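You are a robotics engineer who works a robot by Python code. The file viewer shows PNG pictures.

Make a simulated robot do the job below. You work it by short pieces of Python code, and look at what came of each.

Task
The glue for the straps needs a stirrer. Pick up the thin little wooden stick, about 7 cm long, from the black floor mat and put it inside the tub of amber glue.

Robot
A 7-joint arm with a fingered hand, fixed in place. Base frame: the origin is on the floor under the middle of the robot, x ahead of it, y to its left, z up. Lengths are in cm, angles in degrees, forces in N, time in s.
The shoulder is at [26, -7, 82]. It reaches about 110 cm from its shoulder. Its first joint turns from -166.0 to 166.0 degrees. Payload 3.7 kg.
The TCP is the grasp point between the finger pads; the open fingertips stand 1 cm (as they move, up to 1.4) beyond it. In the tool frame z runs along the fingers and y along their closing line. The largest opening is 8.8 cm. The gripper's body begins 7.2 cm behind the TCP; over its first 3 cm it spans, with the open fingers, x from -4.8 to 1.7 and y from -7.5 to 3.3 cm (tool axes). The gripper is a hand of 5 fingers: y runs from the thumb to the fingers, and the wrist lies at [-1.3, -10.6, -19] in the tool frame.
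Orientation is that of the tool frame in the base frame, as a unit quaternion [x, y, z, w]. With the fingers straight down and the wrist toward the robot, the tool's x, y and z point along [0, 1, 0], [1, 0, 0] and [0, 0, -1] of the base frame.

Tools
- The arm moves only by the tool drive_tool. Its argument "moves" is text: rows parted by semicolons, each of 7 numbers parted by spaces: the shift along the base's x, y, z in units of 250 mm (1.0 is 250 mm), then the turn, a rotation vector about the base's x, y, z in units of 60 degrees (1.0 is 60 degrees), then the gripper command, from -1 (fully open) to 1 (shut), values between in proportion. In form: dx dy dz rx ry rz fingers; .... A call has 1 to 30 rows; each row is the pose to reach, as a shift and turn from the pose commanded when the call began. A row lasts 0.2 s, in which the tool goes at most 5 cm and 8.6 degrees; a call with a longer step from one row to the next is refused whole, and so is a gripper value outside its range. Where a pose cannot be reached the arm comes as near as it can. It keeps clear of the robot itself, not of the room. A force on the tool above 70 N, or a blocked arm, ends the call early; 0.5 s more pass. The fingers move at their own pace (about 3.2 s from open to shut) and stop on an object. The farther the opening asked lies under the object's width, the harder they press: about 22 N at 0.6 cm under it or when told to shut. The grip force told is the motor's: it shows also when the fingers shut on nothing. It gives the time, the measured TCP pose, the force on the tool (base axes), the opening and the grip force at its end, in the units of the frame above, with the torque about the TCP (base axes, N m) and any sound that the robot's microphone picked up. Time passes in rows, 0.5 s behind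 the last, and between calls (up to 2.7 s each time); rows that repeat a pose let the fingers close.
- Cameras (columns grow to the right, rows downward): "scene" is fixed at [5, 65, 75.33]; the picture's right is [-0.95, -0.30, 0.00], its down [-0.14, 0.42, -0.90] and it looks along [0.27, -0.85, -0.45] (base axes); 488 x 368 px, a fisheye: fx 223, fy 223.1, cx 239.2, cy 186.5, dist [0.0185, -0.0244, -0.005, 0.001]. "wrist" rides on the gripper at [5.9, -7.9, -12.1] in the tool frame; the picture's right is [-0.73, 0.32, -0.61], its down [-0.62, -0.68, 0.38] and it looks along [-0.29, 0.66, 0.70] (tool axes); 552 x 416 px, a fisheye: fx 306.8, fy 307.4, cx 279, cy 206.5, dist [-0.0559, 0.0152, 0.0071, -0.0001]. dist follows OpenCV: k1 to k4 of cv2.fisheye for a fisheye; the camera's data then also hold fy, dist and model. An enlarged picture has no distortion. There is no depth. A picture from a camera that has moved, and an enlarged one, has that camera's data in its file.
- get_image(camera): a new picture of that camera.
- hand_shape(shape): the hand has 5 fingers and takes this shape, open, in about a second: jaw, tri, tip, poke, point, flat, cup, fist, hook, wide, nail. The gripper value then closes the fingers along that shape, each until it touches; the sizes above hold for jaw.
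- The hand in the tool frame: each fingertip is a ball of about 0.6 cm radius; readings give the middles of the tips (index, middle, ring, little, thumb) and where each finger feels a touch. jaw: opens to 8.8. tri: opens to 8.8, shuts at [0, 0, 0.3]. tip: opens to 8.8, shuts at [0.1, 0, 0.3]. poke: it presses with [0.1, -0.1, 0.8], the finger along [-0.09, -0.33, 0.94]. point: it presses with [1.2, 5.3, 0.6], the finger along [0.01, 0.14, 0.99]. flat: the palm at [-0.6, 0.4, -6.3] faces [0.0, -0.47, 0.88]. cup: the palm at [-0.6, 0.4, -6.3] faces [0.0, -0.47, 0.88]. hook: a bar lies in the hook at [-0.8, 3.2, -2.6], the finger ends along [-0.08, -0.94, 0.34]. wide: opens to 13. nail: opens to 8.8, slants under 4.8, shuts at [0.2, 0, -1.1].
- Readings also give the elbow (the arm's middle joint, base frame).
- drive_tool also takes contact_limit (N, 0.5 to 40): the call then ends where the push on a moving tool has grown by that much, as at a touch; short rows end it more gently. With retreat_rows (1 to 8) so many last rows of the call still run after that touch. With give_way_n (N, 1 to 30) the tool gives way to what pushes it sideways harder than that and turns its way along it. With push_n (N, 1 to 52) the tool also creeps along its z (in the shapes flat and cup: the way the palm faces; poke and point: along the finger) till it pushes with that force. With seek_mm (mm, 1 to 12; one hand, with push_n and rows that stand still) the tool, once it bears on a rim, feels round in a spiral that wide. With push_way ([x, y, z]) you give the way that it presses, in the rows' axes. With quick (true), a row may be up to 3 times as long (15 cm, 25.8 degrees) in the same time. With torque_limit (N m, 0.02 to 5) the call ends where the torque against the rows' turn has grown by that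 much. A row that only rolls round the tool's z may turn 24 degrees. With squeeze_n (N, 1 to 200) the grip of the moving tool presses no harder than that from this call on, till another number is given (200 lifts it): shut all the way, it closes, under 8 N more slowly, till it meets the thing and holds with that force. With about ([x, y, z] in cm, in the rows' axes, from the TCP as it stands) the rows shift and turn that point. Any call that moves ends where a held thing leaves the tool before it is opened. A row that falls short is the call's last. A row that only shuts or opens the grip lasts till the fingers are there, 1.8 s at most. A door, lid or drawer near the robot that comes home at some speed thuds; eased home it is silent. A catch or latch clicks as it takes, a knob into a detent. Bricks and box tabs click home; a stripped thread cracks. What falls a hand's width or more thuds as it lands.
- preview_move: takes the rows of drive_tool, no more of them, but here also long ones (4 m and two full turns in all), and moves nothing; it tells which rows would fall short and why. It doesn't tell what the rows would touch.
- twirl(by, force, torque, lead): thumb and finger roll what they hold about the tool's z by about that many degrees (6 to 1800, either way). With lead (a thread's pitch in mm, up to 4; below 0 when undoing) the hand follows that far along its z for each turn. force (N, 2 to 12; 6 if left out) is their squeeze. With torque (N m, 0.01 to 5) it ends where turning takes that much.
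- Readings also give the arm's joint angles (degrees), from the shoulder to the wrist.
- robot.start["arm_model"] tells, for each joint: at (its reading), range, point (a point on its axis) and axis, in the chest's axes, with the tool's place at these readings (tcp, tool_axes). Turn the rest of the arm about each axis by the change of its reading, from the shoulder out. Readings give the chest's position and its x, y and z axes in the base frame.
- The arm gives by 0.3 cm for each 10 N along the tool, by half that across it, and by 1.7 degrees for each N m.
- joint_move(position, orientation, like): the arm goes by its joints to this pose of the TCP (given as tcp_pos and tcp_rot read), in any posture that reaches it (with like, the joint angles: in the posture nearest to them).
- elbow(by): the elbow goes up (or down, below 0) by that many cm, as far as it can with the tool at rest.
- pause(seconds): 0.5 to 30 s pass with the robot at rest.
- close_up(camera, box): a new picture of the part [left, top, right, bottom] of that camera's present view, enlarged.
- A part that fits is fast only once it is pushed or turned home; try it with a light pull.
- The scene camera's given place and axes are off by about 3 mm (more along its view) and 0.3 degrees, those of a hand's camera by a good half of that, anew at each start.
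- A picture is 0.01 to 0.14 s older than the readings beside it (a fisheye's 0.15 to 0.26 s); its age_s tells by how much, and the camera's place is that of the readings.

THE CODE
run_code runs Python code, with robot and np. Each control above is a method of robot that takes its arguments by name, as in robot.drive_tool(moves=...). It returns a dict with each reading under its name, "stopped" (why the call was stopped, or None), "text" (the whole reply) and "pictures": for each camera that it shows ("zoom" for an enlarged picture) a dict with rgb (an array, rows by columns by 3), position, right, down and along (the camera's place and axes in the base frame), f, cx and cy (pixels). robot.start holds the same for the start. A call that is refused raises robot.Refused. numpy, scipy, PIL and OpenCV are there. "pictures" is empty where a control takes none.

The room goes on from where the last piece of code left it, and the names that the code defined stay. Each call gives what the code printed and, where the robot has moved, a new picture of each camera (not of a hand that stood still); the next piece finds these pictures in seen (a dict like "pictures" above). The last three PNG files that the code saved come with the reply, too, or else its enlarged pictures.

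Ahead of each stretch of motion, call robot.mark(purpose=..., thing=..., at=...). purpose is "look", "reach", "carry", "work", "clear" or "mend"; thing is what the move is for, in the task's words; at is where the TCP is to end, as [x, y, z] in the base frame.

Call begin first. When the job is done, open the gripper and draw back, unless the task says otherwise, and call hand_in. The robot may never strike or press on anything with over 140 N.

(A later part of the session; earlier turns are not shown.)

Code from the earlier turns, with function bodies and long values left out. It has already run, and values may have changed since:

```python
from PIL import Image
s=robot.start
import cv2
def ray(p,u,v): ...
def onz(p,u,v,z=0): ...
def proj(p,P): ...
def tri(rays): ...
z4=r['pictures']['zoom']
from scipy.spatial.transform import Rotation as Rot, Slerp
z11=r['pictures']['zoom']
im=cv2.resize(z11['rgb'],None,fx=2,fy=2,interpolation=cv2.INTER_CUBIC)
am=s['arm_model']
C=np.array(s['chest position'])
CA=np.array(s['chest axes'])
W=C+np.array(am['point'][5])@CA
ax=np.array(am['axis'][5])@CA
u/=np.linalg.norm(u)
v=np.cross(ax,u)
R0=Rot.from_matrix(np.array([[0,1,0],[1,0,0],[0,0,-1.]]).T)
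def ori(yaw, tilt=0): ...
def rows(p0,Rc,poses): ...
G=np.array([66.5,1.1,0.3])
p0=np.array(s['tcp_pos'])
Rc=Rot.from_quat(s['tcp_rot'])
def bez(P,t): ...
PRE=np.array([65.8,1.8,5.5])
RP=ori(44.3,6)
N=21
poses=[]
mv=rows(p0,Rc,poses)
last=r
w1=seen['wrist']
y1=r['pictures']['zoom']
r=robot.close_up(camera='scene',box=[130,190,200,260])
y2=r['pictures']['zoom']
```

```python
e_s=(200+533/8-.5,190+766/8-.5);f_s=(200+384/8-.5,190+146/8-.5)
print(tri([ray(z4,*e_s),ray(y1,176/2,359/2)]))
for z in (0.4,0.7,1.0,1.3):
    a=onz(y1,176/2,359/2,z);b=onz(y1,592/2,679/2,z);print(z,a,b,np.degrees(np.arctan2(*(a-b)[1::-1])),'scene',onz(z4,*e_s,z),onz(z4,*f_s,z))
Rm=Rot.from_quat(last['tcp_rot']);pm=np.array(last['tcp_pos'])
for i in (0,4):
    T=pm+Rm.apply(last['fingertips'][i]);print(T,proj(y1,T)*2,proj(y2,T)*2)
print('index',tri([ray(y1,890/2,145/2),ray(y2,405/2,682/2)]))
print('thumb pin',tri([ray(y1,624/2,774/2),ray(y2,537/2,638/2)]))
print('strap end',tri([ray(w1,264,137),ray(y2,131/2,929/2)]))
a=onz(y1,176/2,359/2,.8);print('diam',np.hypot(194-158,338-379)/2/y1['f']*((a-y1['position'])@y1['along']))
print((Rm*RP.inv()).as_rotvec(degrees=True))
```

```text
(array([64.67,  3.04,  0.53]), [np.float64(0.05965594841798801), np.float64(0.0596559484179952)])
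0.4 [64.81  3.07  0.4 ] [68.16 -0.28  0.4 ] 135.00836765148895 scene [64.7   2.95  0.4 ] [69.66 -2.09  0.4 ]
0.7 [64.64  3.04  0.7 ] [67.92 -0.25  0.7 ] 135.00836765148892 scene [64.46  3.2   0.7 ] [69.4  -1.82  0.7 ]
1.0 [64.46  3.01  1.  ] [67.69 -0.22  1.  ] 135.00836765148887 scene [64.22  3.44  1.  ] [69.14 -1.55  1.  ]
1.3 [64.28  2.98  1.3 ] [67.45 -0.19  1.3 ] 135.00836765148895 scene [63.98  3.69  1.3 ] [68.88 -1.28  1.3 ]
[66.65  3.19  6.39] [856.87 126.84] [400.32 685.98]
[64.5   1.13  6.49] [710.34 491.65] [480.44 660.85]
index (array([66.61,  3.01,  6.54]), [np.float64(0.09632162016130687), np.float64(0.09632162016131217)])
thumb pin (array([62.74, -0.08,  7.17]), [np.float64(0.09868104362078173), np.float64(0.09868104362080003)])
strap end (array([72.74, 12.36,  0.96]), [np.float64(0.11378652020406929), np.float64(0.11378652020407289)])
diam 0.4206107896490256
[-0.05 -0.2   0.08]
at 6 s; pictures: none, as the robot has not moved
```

```python
RG=ori(45,3)
mid=np.array([0.21,-0.03,-1.05])
TG=np.array([67.05,0.72,1.35])-RG.apply(mid)
print(TG)
N=6;poses=[];sl=Slerp([0,1],Rot.concatenate([Rm,RG]))
for i in range(1,N+1):
    x=i/N;t=0.7*x*x*(3-2*x)+0.3*x
    p=bez([pm,(TG[0],TG[1],3.0),TG],t);poses.append((p,sl(min(1,t)),0.62))
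mv=rows(pm,Rm,poses)
pv=robot.preview_move(moves=mv)['text'];print(pv)
if 'every row is in reach' in pv:
    robot.mark(purpose='reach',thing='thin little wooden stick',at=[float(v) for v in TG])
    last=robot.drive_tool(moves=mv,contact_limit=6);print(last['text'])
    y3=robot.close_up(camera='wrist',box=[215,195,345,325])['pictures']['zoom'];Image.fromarray(y3['rgb']).resize((1104,1104),Image.LANCZOS).save('a.png')
    y4=robot.close_up(camera='scene',box=[140,225,180,265])['pictures']['zoom'];Image.fromarray(y4['rgb']).resize((976,976),Image.LANCZOS).save('b.png')
```

```text
[67.26  0.55  0.31]
every row is in reach
fingertips at the last pose, as now bent (base frame): [[68.2, 1.7, 1.3], [67.4, -0.1, 4.3], [68.2, -1.3, 5.0], [68.8, -2.0, 5.6], [66.0, -0.4, 1.4]]
time_s: 8.9
tcp_pos: [67.25, 0.57, 0.3]
tcp_rot: [0.383, 0.923, -0.009, 0.025]
force: [-0.2, 0.6, -0.1]
torque: [0.0, 0.0, -0.02]
opening: 1.64
gripper_force: 0.1
shape: nail
fingertips: [[0.2, 1.46, -0.99], [-0.67, -0.29, -4.02], [-2.13, -0.63, -4.61], [-3.11, -0.73, -5.23], [0.22, -1.52, -1.1]]
joint angles: [-25.4, 116.8, -19.1, 83.2, -20.0, -61.5, 10.0]
elbow: [62.67, 8.69, 57.63]
joints allow a turn about the tool's z of: [300.0, -210.0]
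chest position: [25.82, -0.38, 82.0]
chest axes: [[1.0, 0.0001, 0.0014], [-0.0001, 1.0, 0.0038], [-0.0014, -0.0038, 1.0]]
at 9 s; pictures: scene, wrist, a.png, b.png
```

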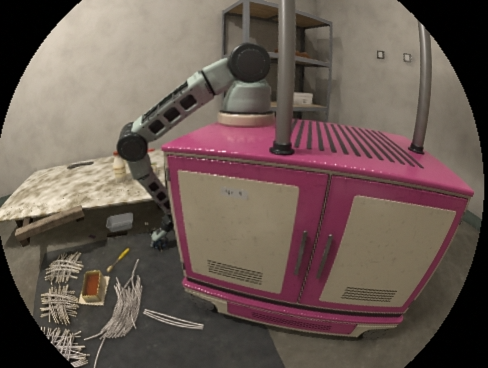

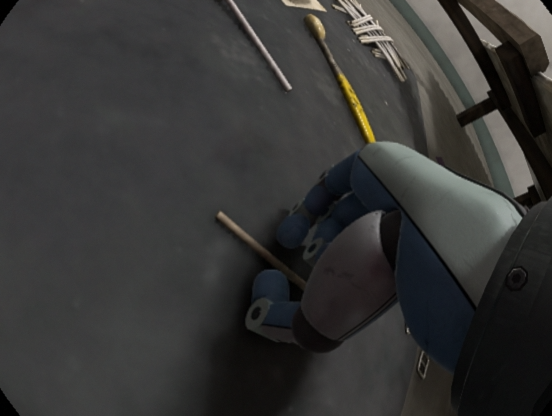

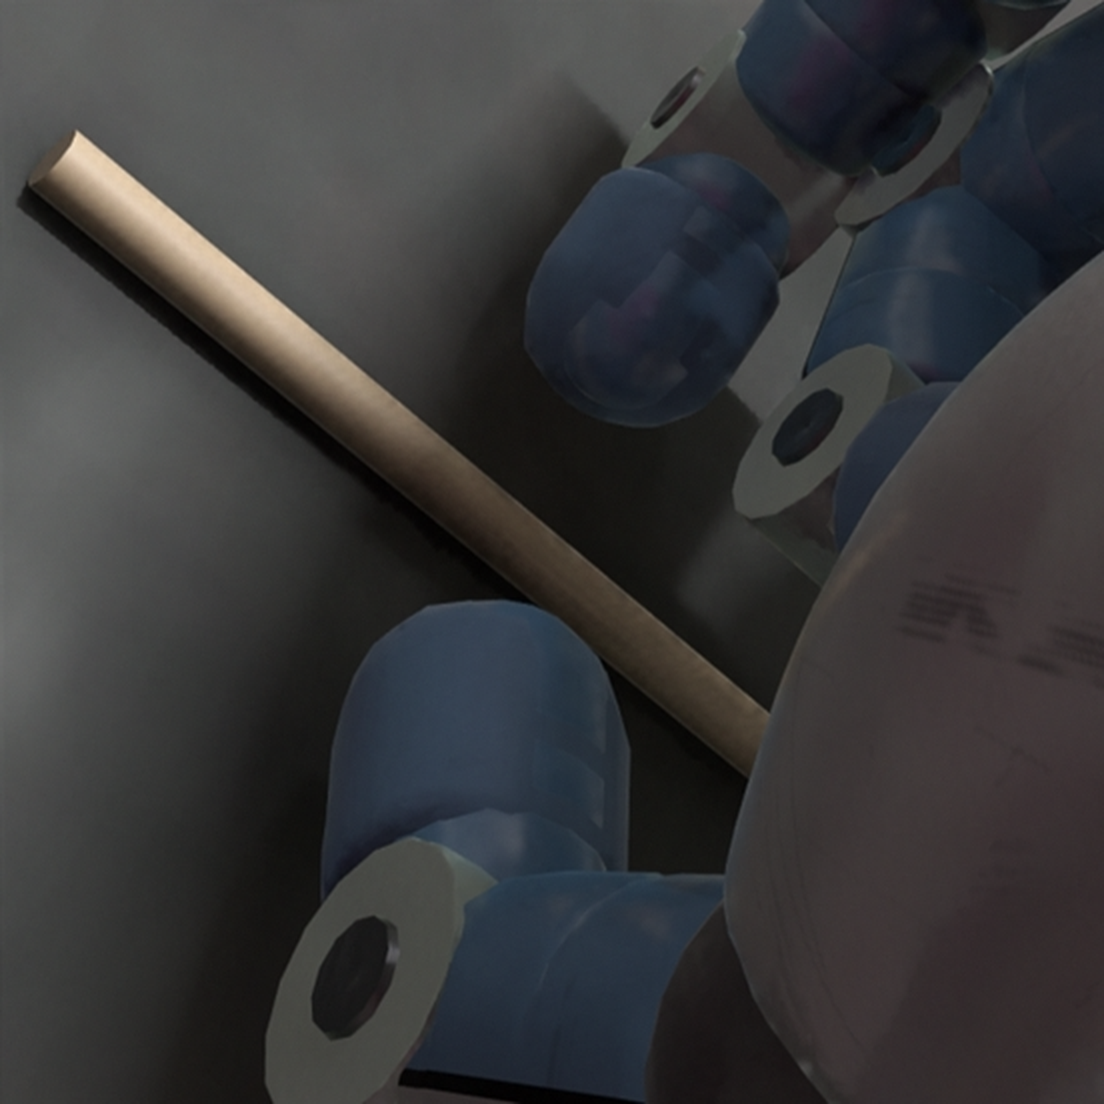

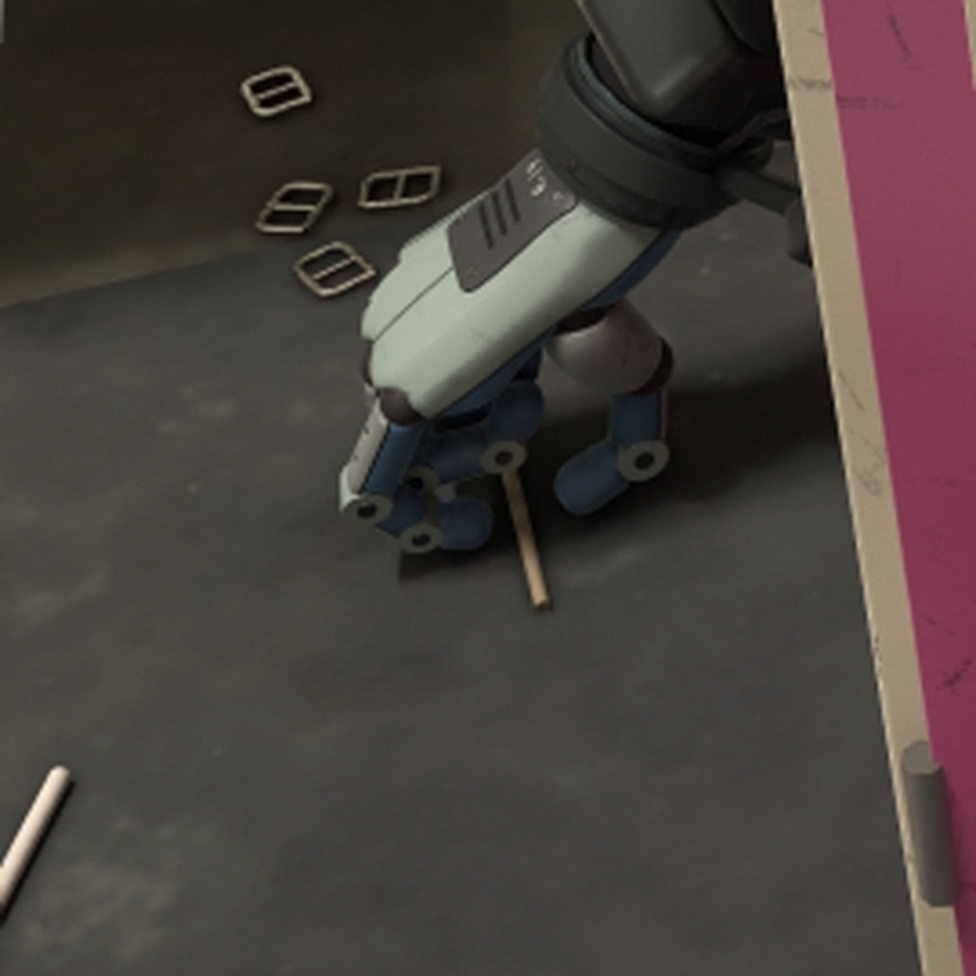

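```python
print(tri([ray(y3,53/2,158/2),ray(y1,176/2,359/2)]))
robot.mark(purpose='reach',thing='thin little wooden stick',at=[67.27,0.55,-0.1])
last=robot.drive_tool(moves='; '.join(['0 0 0 0 0 0 0.62']*3),push_n=3);print(last['text'])
if last['force'][2]>1.5:
    last=robot.drive_tool(moves='; '.join(['0 0 0 0 0 0 1']*2),push_n=3,squeeze_n=5);print(last['text'])
y3=robot.close_up(camera='wrist',box=[215,195,345,325])['pictures']['zoom'];Image.fromarray(y3['rgb']).resize((1104,1104),Image.LANCZOS).save('a.png')
y4=robot.close_up(camera='scene',box=[140,225,180,265])['pictures']['zoom'];Image.fromarray(y4['rgb']).resize((976,976),Image.LANCZOS).save('b.png')
```

```text
(array([64.51,  2.99,  1.02]), [np.float64(0.05343565484304837), np.float64(0.053435654843033455)])
time_s: 9.8
tcp_pos: [67.21, 0.49, 0.01]
tcp_rot: [0.384, 0.923, -0.011, 0.024]
force: [0.2, 0.3, -0.5]
mean force: [0.13, -0.04, -0.12]
torque: [-0.01, 0.01, 0.0]
opening: 1.64
gripper_force: 0.0
shape: nail
fingertips: [[0.2, 1.46, -0.99], [-0.67, -0.29, -4.02], [-2.13, -0.63, -4.61], [-3.11, -0.73, -5.23], [0.22, -1.52, -1.1]]
joint angles: [-25.3, 117.1, -19.1, 82.7, -19.9, -61.3, 10.0]
elbow: [62.44, 8.99, 57.35]
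joints allow a turn about the tool's z of: [290.0, -210.0]
chest position: [25.82, -0.38, 82.0]
chest axes: [[1.0, 0.0, 0.0014], [0.0, 1.0, 0.0038], [-0.0014, -0.0038, 1.0]]
at 10 s; pictures: scene, wrist, a.png, b.png
```

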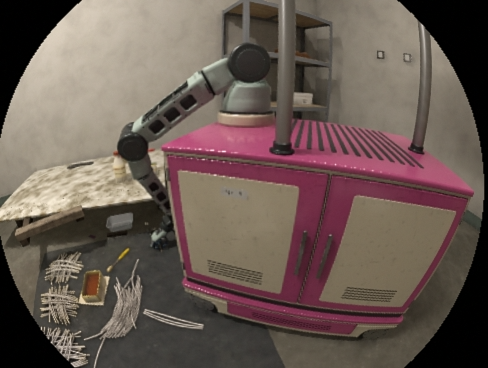

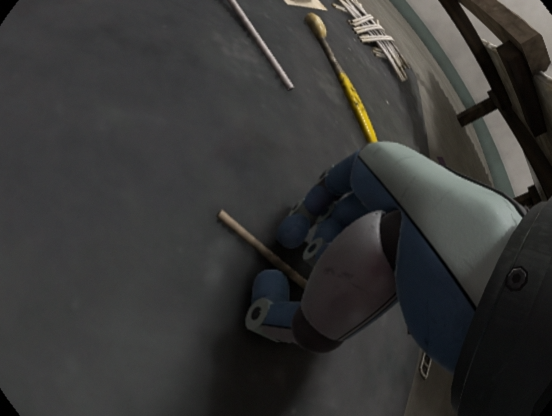

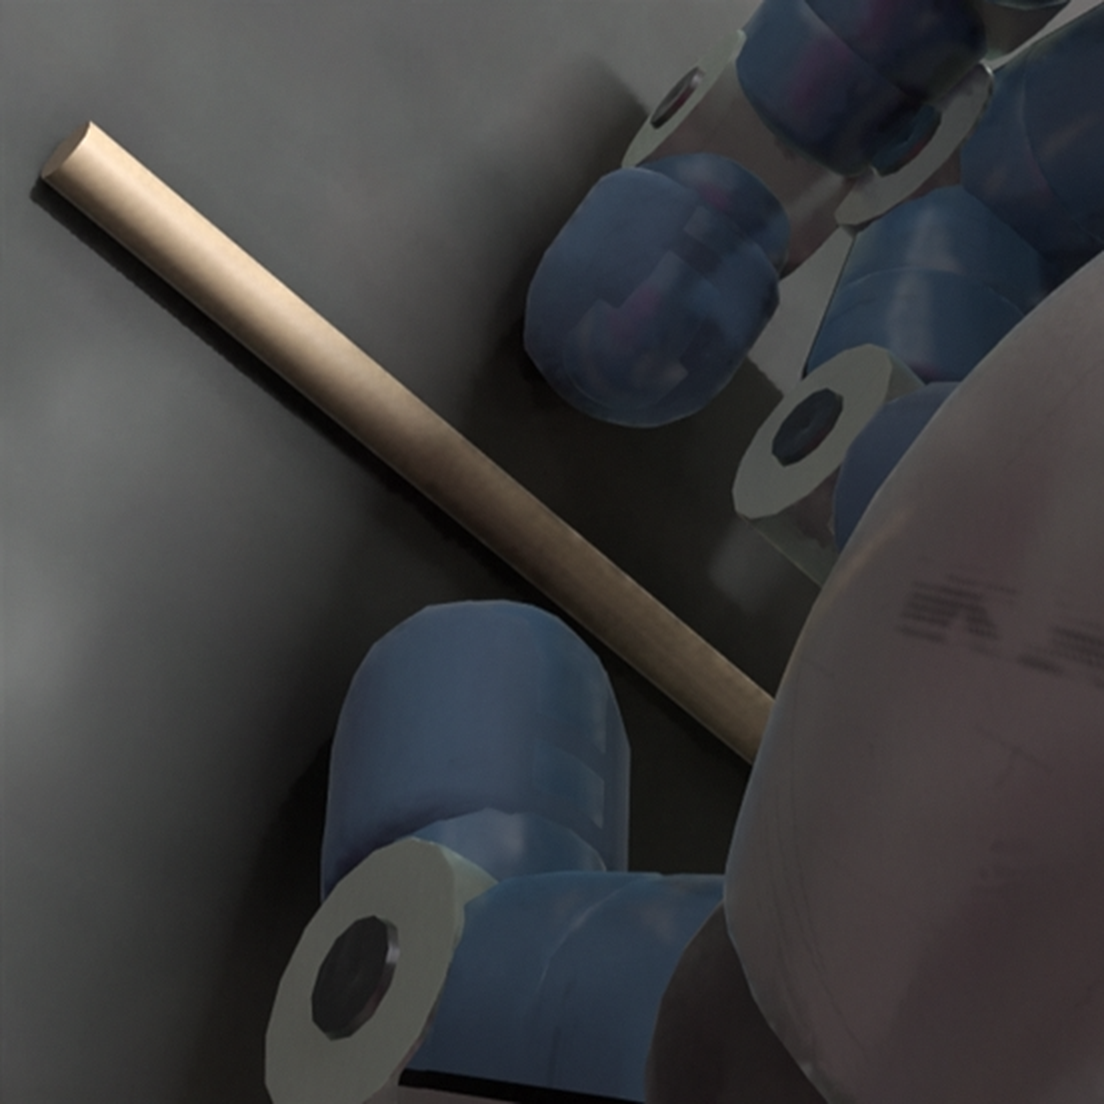

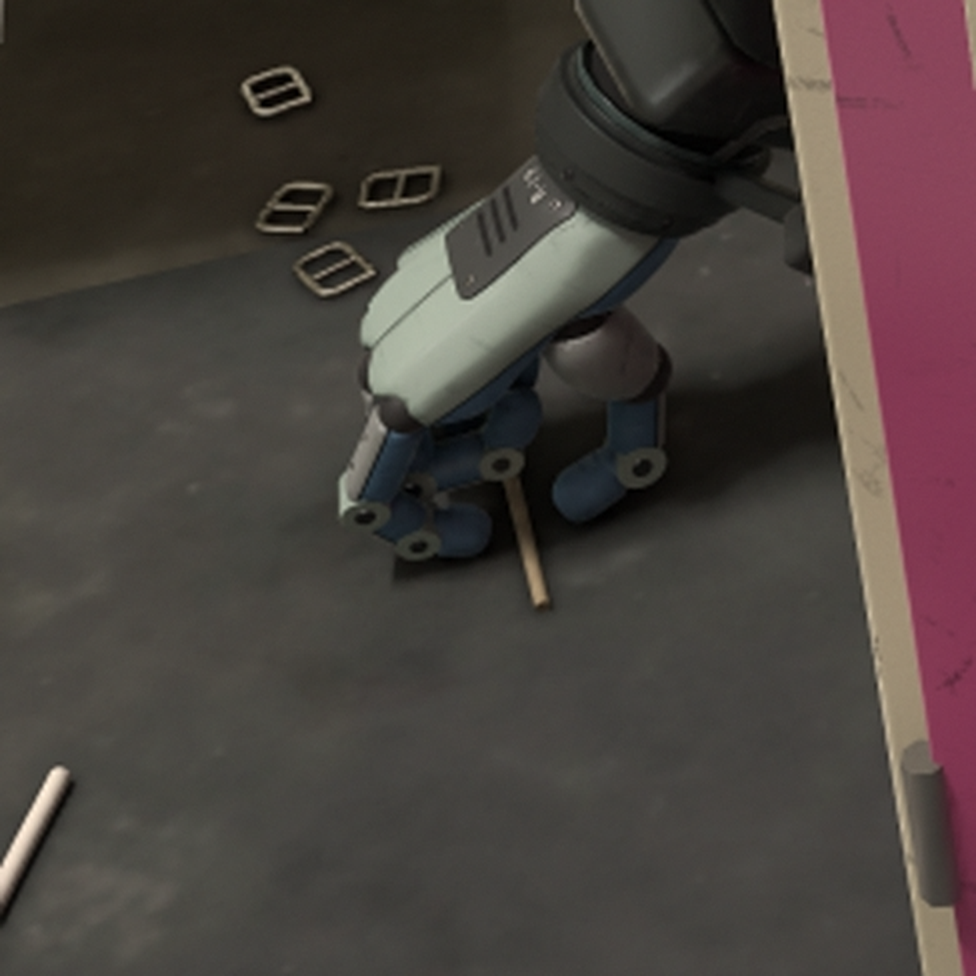

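```python
last=robot.drive_tool(moves='; '.join(['0 0 0 0 0 0 0.62']*6),push_n=3);print(last['text'])
if last['force'][2]>1.5:
    last=robot.drive_tool(moves='; '.join(['0 0 0 0 0 0 1']*2),push_n=3,squeeze_n=5);print(last['text'])
y3=robot.close_up(camera='wrist',box=[215,195,345,325])['pictures']['zoom'];Image.fromarray(y3['rgb']).resize((1104,1104),Image.LANCZOS).save('a.png')
y4=robot.close_up(camera='scene',box=[140,225,180,265])['pictures']['zoom'];Image.fromarray(y4['rgb']).resize((976,976),Image.LANCZOS).save('b.png')
```

```text
time_s: 11.2
tcp_pos: [67.31, 0.51, -0.16]
tcp_rot: [0.383, 0.923, -0.01, 0.023]
force: [0.3, 0.5, 2.3]
mean force: [0.33, 0.38, 1.64]
torque: [0.01, -0.01, -0.01]
opening: 1.69
gripper_force: 0.0
shape: nail
fingertips: [[0.17, 1.5, -1.08], [-0.67, -0.29, -4.02], [-2.13, -0.63, -4.61], [-3.11, -0.73, -5.23], [0.22, -1.52, -1.1]]
touch: [[0.56, 1.1, -0.57], -, -, -, -]
joint angles: [-25.2, 117.2, -19.1, 82.4, -20.0, -61.2, 10.0]
elbow: [62.44, 8.99, 57.35]
joints allow a turn about the tool's z of: [290.0, -200.0]
chest position: [25.82, -0.38, 82.0]
chest axes: [[1.0, 0.0, 0.0015], [0.0, 1.0, 0.0038], [-0.0015, -0.0038, 1.0]]
time_s: 13.1
tcp_pos: [67.28, 0.51, -0.17]
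tcp_rot: [0.383, 0.923, -0.01, 0.023]
force: [0.6, -0.5, 2.5]
mean force: [0.16, 0.41, 1.67]
torque: [0.01, 0.05, -0.02]
opening: 0.0
gripper_force: 4.6
shape: nail
fingertips: [[0.41, 0.43, -1.01], [-0.58, -0.32, -4.61], [-2.1, -0.6, -5.12], [-3.04, -0.74, -5.59], [0.21, -0.75, -1.1]]
touch: [[0.24, 0.05, -0.56], -, -, -, [0.09, -0.39, -0.55]]
joint angles: [-25.2, 117.2, -19.1, 82.4, -20.0, -61.2, 10.0]
elbow: [62.44, 8.99, 57.35]
joints allow a turn about the tool's z of: [290.0, -200.0]
chest position: [25.82, -0.38, 82.0]
chest axes: [[1.0, 0.0, 0.0015], [0.0, 1.0, 0.0038], [-0.0015, -0.0038, 1.0]]
at 13 s; pictures: scene, wrist, a.png, b.png
```

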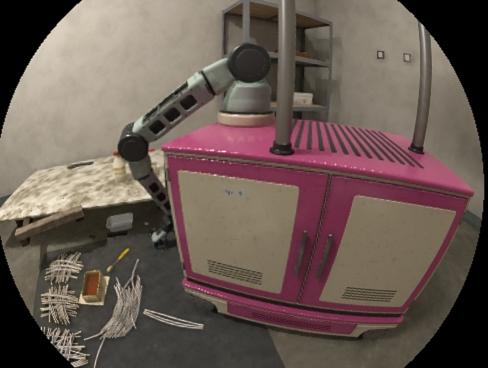

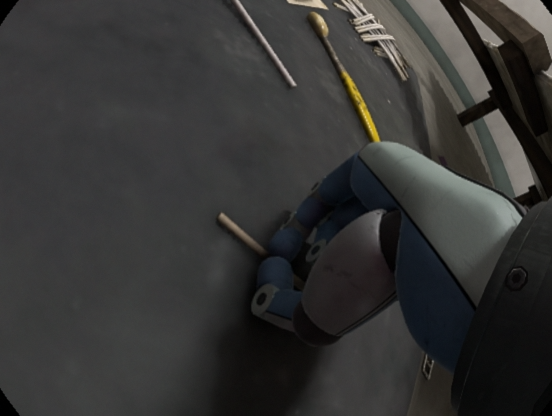

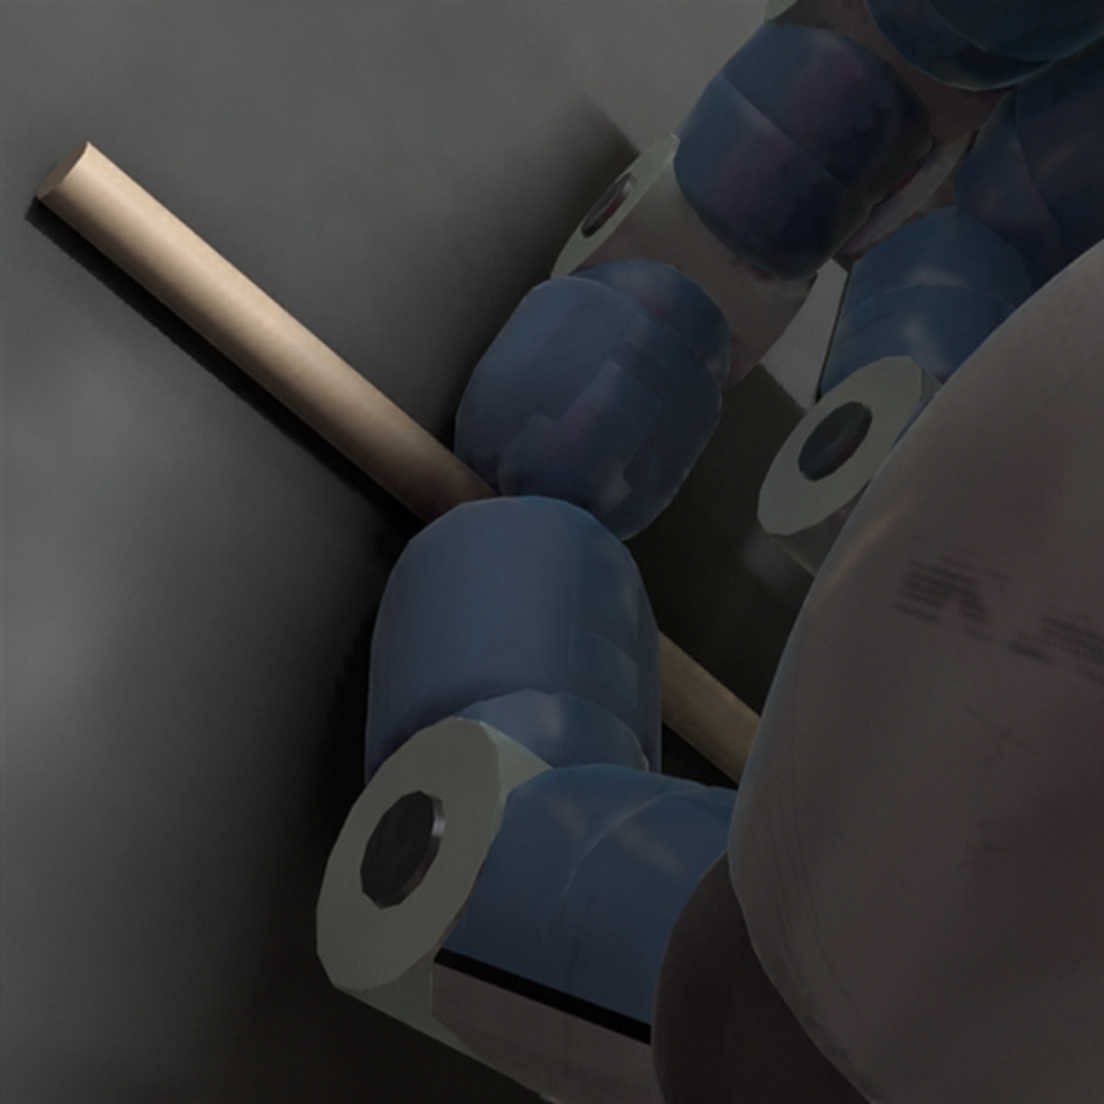

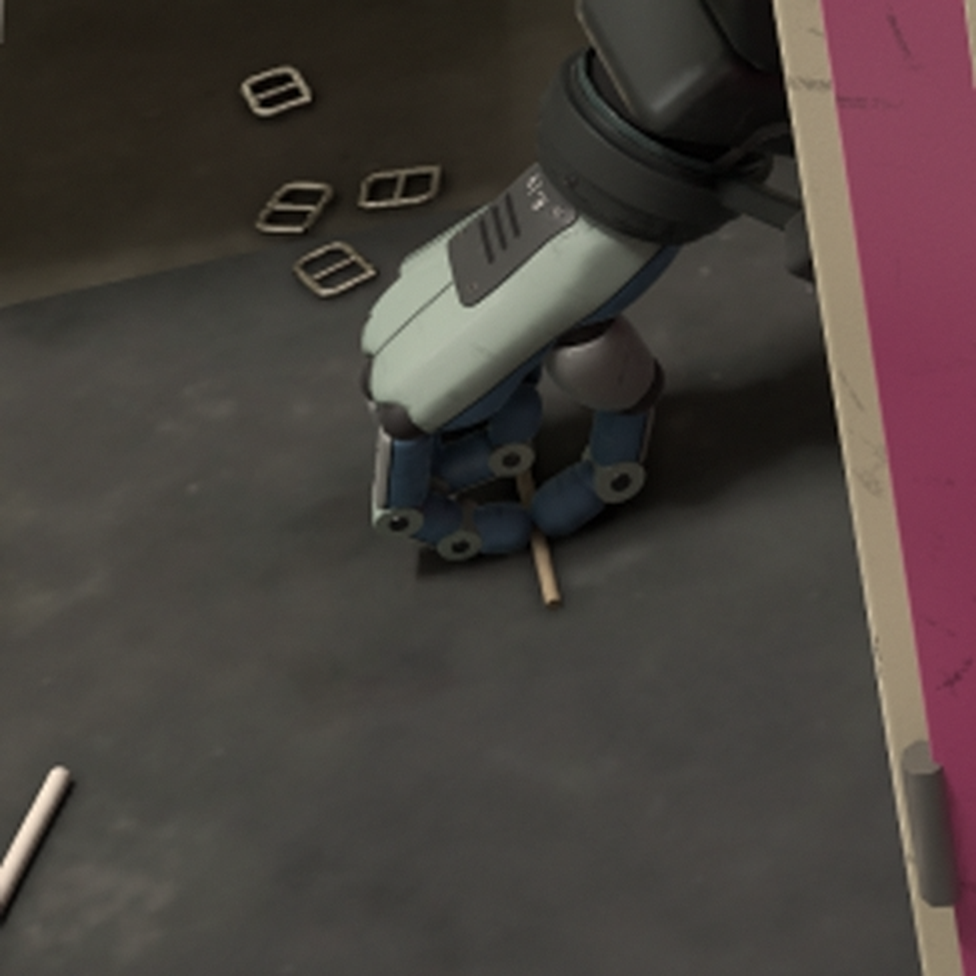

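```python
robot.mark(purpose='carry',thing='thin little wooden stick',at=[78.8,38.6,6.0])
last=robot.drive_tool(moves='; '.join('0 0 %.4f 0 0 0 1'%(0.8*i/25) for i in range(1,5)));print(last['text'])
y3=robot.close_up(camera='wrist',box=[215,195,345,325])['pictures']['zoom'];Image.fromarray(y3['rgb']).resize((1104,1104),Image.LANCZOS).save('a.png')
y4=robot.close_up(camera='scene',box=[140,225,180,265])['pictures']['zoom'];Image.fromarray(y4['rgb']).resize((976,976),Image.LANCZOS).save('b.png')
y5=robot.close_up(camera='scene',box=[74,267,112,307])['pictures']['zoom'];Image.fromarray(y5['rgb']).resize((976,976),Image.LANCZOS).save('c.png')
```

```text
time_s: 14.4
tcp_pos: [67.28, 0.31, 2.99]
tcp_rot: [0.384, 0.923, -0.009, 0.024]
force: [-0.2, 0.4, 0.0]
torque: [0.0, -0.02, 0.01]
opening: 0.0
gripper_force: 5.0
shape: nail
fingertips: [[0.43, 0.44, -0.98], [-0.65, -0.22, -4.86], [-2.04, -0.48, -5.31], [-3.07, -0.53, -5.79], [0.19, -0.82, -1.21]]
touch: [[-0.06, 0.0, -0.44], -, -, -, [0.02, -0.47, -0.56]]
joint angles: [-25.6, 113.4, -19.1, 88.4, -20.5, -63.4, 9.3]
elbow: [63.73, 9.73, 59.85]
joints allow a turn about the tool's z of: [360.0, -220.0]
chest position: [25.82, -0.38, 82.0]
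chest axes: [[1.0, 0.0, 0.0014], [0.0, 1.0, 0.0038], [-0.0014, -0.0038, 1.0]]
at 14 s; pictures: scene, wrist, a.png, b.png, c.png
```

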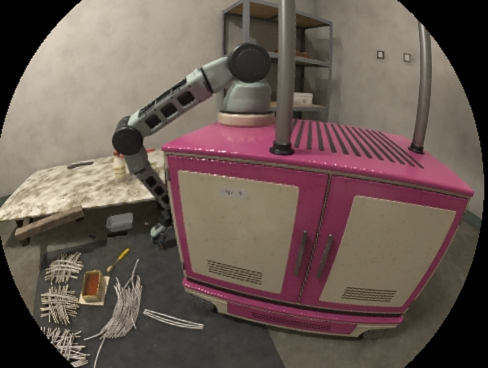

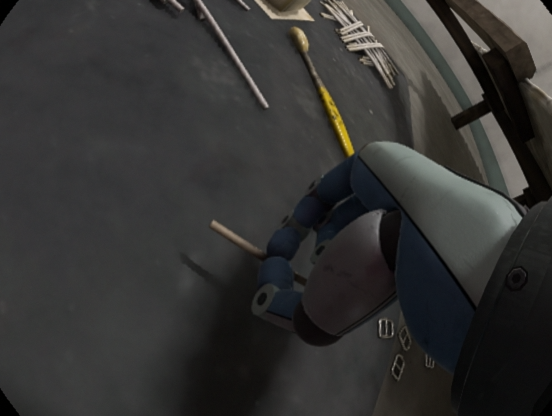

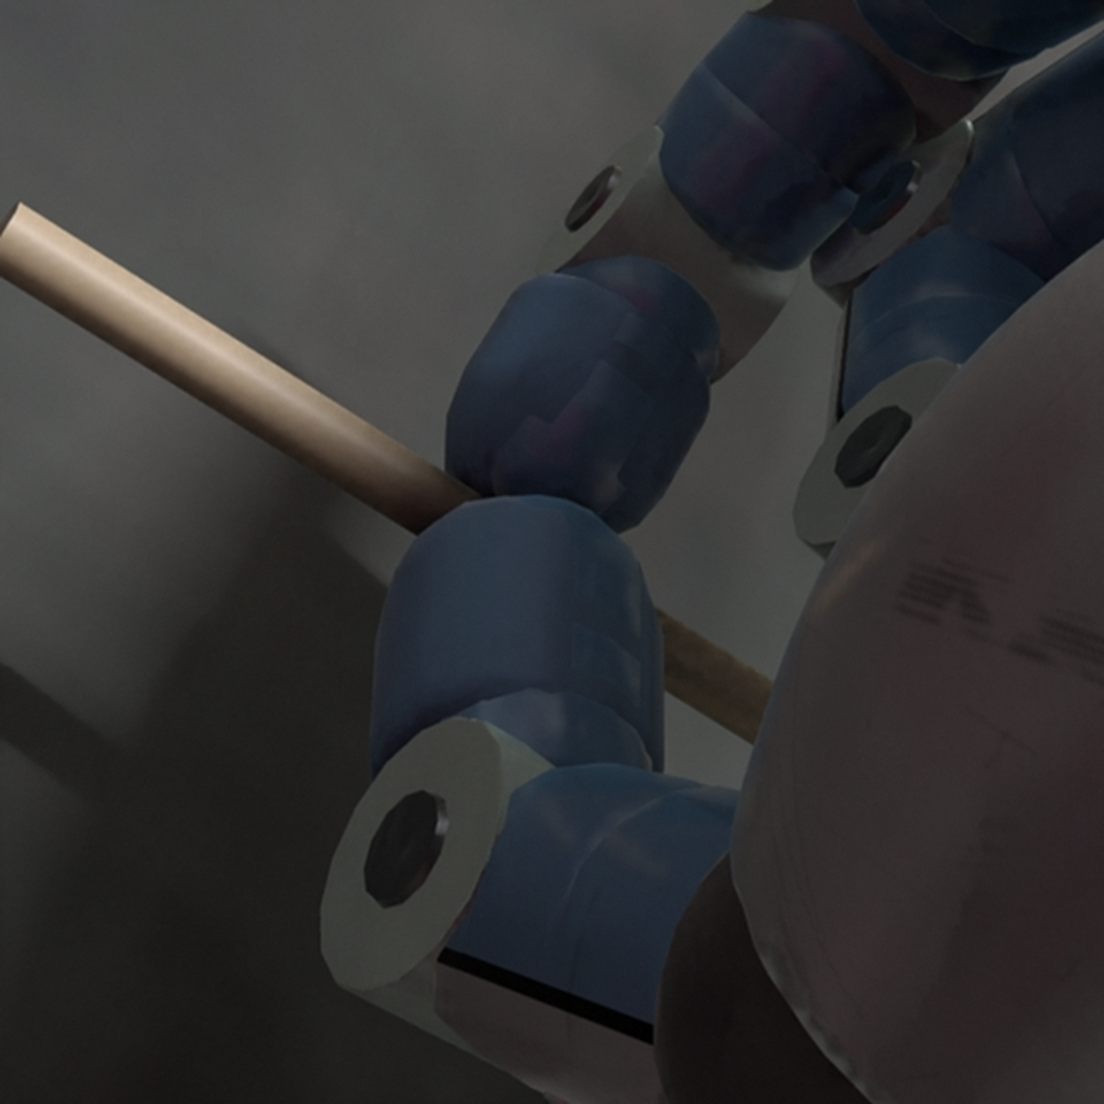

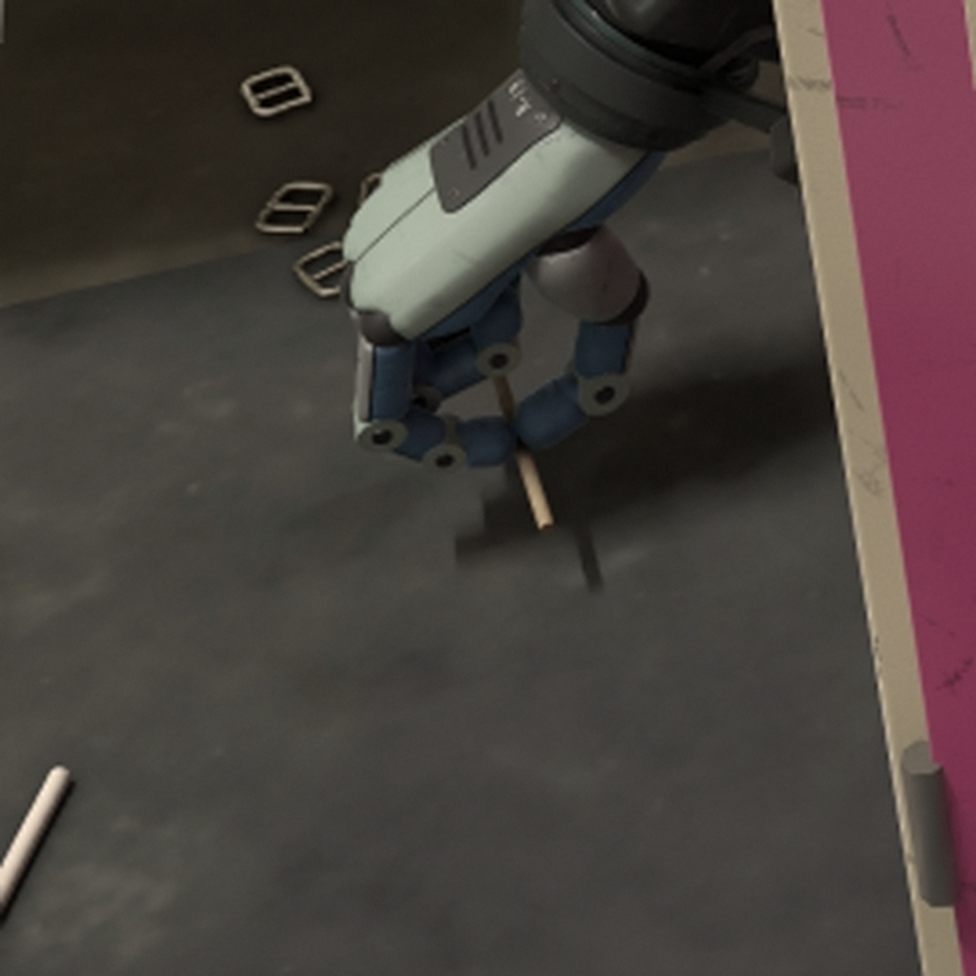

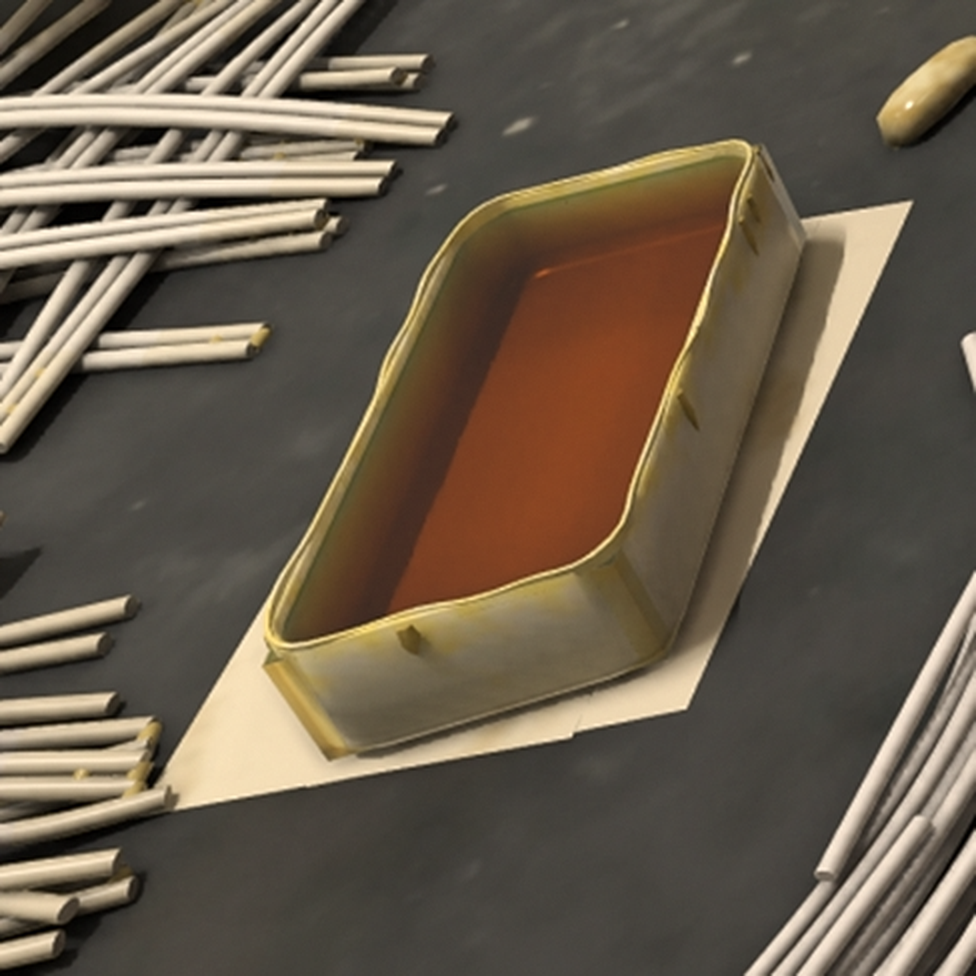

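```python
Rm=Rot.from_quat(last['tcp_rot']);pm=np.array(last['tcp_pos'])
cs=[onz(y5,u/2,v/2,5.9) for u,v in [(275,642),(610,548),(745,146),(485,207)]];print(cs,np.mean(cs,0))
RT=ori(33,2);TT=np.array([79.1,38.6,8.0])
N=16;poses=[];sl=Slerp([0,1],Rot.concatenate([Rm,RT]))
for i in range(1,N+1):
    x=i/N;t=0.85*x*x*(3-2*x)+0.15*x
    p=bez([pm,(66.5,5,12),(77,31,14),TT],t);poses.append((p,sl(min(1,t)),1))
print(max(np.linalg.norm(a[0]-b[0]) for a,b in zip(poses,poses[1:])))
mv=rows(pm,Rm,poses)
pv=robot.preview_move(moves=mv)['text'];print(pv)
if 'every row is in reach' in pv:
    robot.mark(purpose='carry',thing='thin little wooden stick',at=[79.1,38.6,6.0])
    last=robot.drive_tool(moves=mv);print(last['text'])
    y3=robot.close_up(camera='wrist',box=[110,100,380,370])['pictures']['zoom'];Image.fromarray(y3['rgb']).resize((1104,1104),Image.LANCZOS).save('a.png')
    y4=robot.close_up(camera='scene',box=[66,250,122,308])['pictures']['zoom'];Image.fromarray(y4['rgb']).resize((976,976),Image.LANCZOS).save('b.png')
```

```text
[array([77.91, 46.12,  5.9 ]), array([71.89, 41.58,  5.9 ]), array([80.65, 30.87,  5.9 ]), array([86.3, 35. ,  5.9])] [79.19 38.39  5.9 ]
4.546729621921292
every row is in reach
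fingertips at the last pose, as now bent (base frame): [[79.2, 39.4, 9.0], [79.2, 38.2, 12.8], [79.7, 36.9, 13.3], [80.3, 36.1, 13.9], [78.3, 38.6, 9.2]]
time_s: 17.9
tcp_pos: [79.1, 38.63, 7.98]
tcp_rot: [0.474, 0.88, -0.01, 0.014]
force: [0.8, -0.3, 0.5]
torque: [0.03, -0.01, 0.04]
opening: 0.0
gripper_force: 5.2
shape: nail
fingertips: [[0.43, 0.44, -0.98], [-0.65, -0.22, -4.86], [-2.04, -0.48, -5.31], [-3.07, -0.53, -5.79], [0.19, -0.82, -1.21]]
touch: [[0.04, 0.06, -0.6], -, -, -, [0.09, -0.47, -0.56]]
joint angles: [-47.9, 106.5, -10.4, 57.4, 11.4, -18.6, 7.8]
elbow: [55.9, 24.96, 65.01]
joints allow a turn about the tool's z of: [20.0, -30.0]
chest position: [25.82, -0.33, 82.0]
chest axes: [[1.0, 0.0, 0.0015], [0.0, 1.0, 0.0032], [-0.0015, -0.0032, 1.0]]
at 18 s; pictures: scene, wrist, a.png, b.png
```

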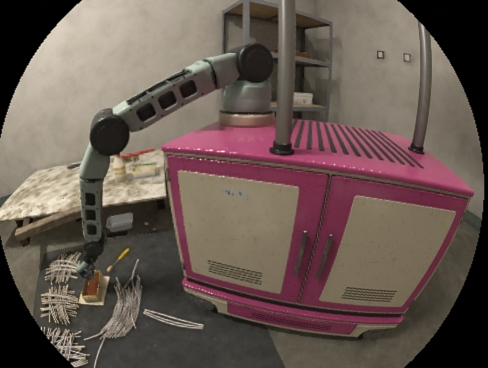

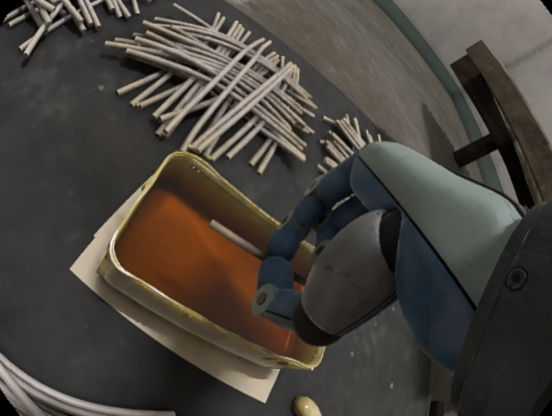

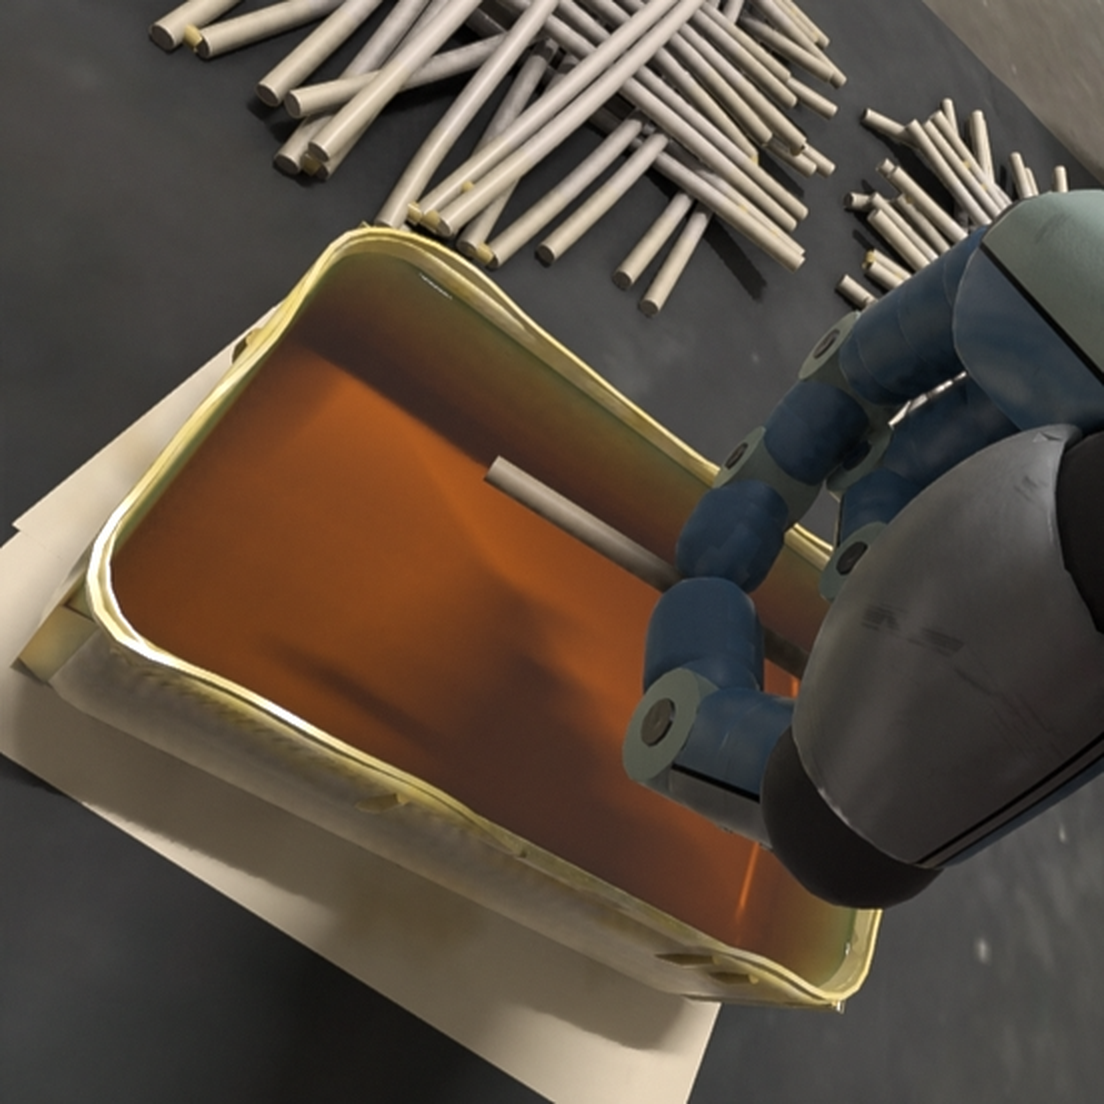

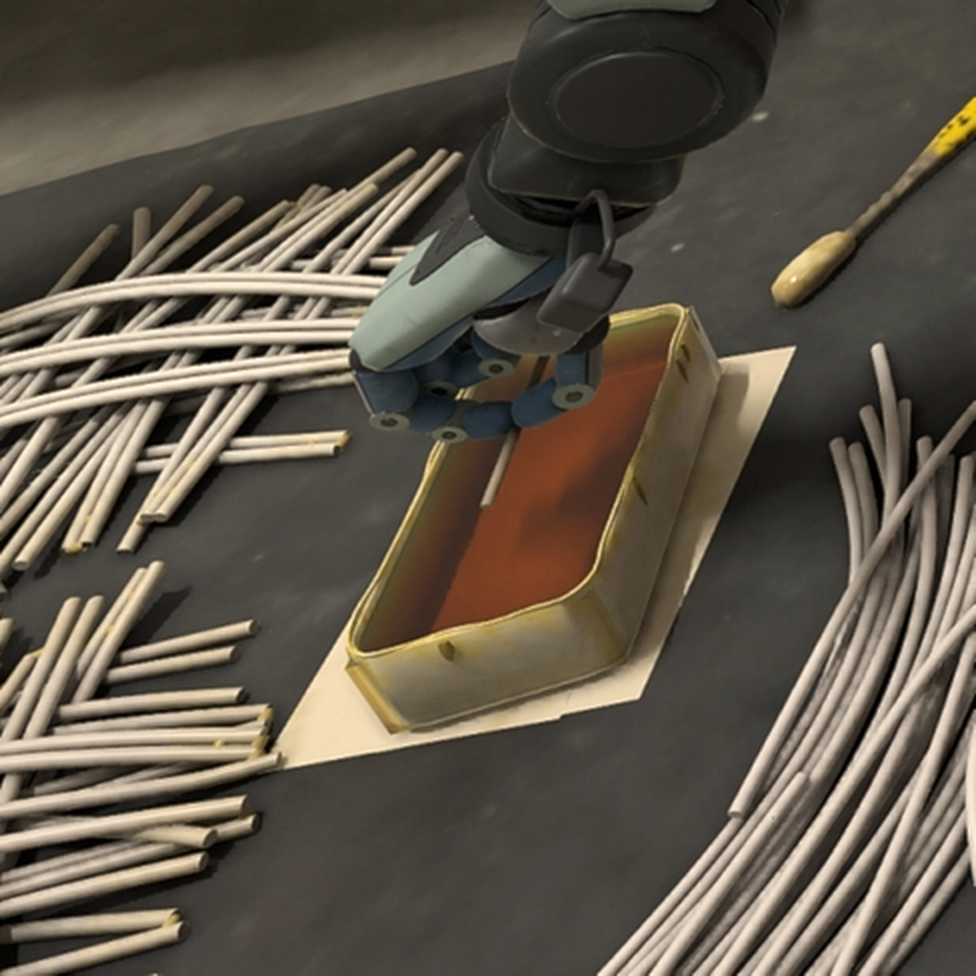

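```python
for n,a,b in [('nl',(355,650),(355,234)),('nr',(587,582),(97,598)),('fr',(686,310),(845,995)),('stick end',(486,505),(492,469))]:
    print(n,tri([ray(y4,a[0]/2,a[1]/2),ray(y3,b[0]/2,b[1]/2)]))
A=onz(y3,600/2,380/2,5.8);B=onz(y3,700/2,460/2,5.8);dd=(B-A)/np.linalg.norm(B-A);nn=np.cross(dd,[0,0,1])
o,d=ray(y3,600/2,412/2);print('far rim',A,B,'glue line',o+d*((A-o)@nn)/(d@nn))
print('near rim',onz(y3,280/2,712/2,5.8),onz(y3,600/2,885/2,5.8))
```

```text
nl (array([77.34, 46.17,  6.45]), [np.float64(0.05459559599055815), np.float64(0.05459559599056428)])
nr (array([72.14, 41.63,  6.05]), [np.float64(0.23187215457248372), np.float64(0.2318721545724849)])
fr (array([82.44, 29.93,  3.9 ]), [np.float64(0.04961720809199082), np.float64(0.049617208091988434)])
stick end (array([76.35, 41.39,  8.73]), [np.float64(0.08054376745877838), np.float64(0.08054376745876948)])
far rim [81.34 42.94  5.8 ] [82.91 40.83  5.8 ] glue line [81.68 42.49  5.03]
near rim [73.85 39.65  5.8 ] [77.24 35.24  5.8 ]
at 18 s; pictures: none, as the robot has not moved
```

```python
Rm=Rot.from_quat(last['tcp_rot']);pm=np.array(last['tcp_pos'])
TR=np.array([79.4,38.65,5.7])
robot.mark(purpose='carry',thing='thin little wooden stick',at=[float(v) for v in TR])
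last=robot.drive_tool(moves=rows(pm,Rm,[(pm+(TR-pm)*t,Rm,1) for t in (0.25,0.55,0.85,1)]),contact_limit=3);print(last['text'])
if not last['stopped']:
    robot.mark(purpose='clear',thing='thin little wooden stick',at=[float(v) for v in TR])
    last=robot.drive_tool(moves='0 0 0 0 0 0 0.65');print(last['text'])
y3=robot.close_up(camera='wrist',box=[110,100,380,370])['pictures']['zoom'];Image.fromarray(y3['rgb']).resize((1104,1104),Image.LANCZOS).save('a.png')
y4=robot.close_up(camera='scene',box=[66,250,122,308])['pictures']['zoom'];Image.fromarray(y4['rgb']).resize((976,976),Image.LANCZOS).save('b.png')
```

```text
time_s: 19.2
tcp_pos: [79.43, 38.71, 5.85]
tcp_rot: [0.473, 0.881, -0.009, 0.014]
force: [-0.3, 0.2, 0.8]
torque: [-0.01, 0.02, -0.01]
opening: 0.0
gripper_force: 4.8
shape: nail
fingertips: [[0.43, 0.44, -0.98], [-0.65, -0.22, -4.86], [-2.04, -0.48, -5.31], [-3.07, -0.53, -5.79], [0.19, -0.82, -1.21]]
touch: [[0.09, -0.03, -0.62], -, -, -, [0.11, -0.4, -0.66]]
joint angles: [-47.7, 110.2, -11.4, 51.4, 12.7, -16.4, 7.4]
elbow: [55.09, 24.0, 62.11]
joints allow a turn about the tool's z of: [10.0, -20.0]
chest position: [25.82, -0.33, 82.0]
chest axes: [[1.0, 0.0, 0.0015], [0.0, 1.0, 0.0032], [-0.0015, -0.0032, 1.0]]
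time_s: 20.5
tcp_pos: [79.43, 38.72, 5.88]
tcp_rot: [0.473, 0.881, -0.009, 0.014]
force: [0.3, -0.1, -0.9]
mean force: [0.02, 0.12, -0.03]
torque: [-0.01, 0.01, 0.03]
opening: 1.55
gripper_force: 0.0
shape: nail
fingertips: [[0.29, 1.38, -0.98], [-0.71, -0.42, -4.1], [-2.07, -0.69, -4.8], [-3.04, -0.57, -5.51], [0.18, -1.41, -1.18]]
joint angles: [-47.7, 110.2, -11.4, 51.5, 12.8, -16.4, 7.4]
elbow: [55.09, 24.0, 62.11]
joints allow a turn about the tool's z of: [10.0, -20.0]
chest position: [25.82, -0.33, 82.0]
chest axes: [[1.0, 0.0, 0.0015], [0.0, 1.0, 0.0032], [-0.0015, -0.0032, 1.0]]
at 21 s; pictures: scene, wrist, a.png, b.png
```

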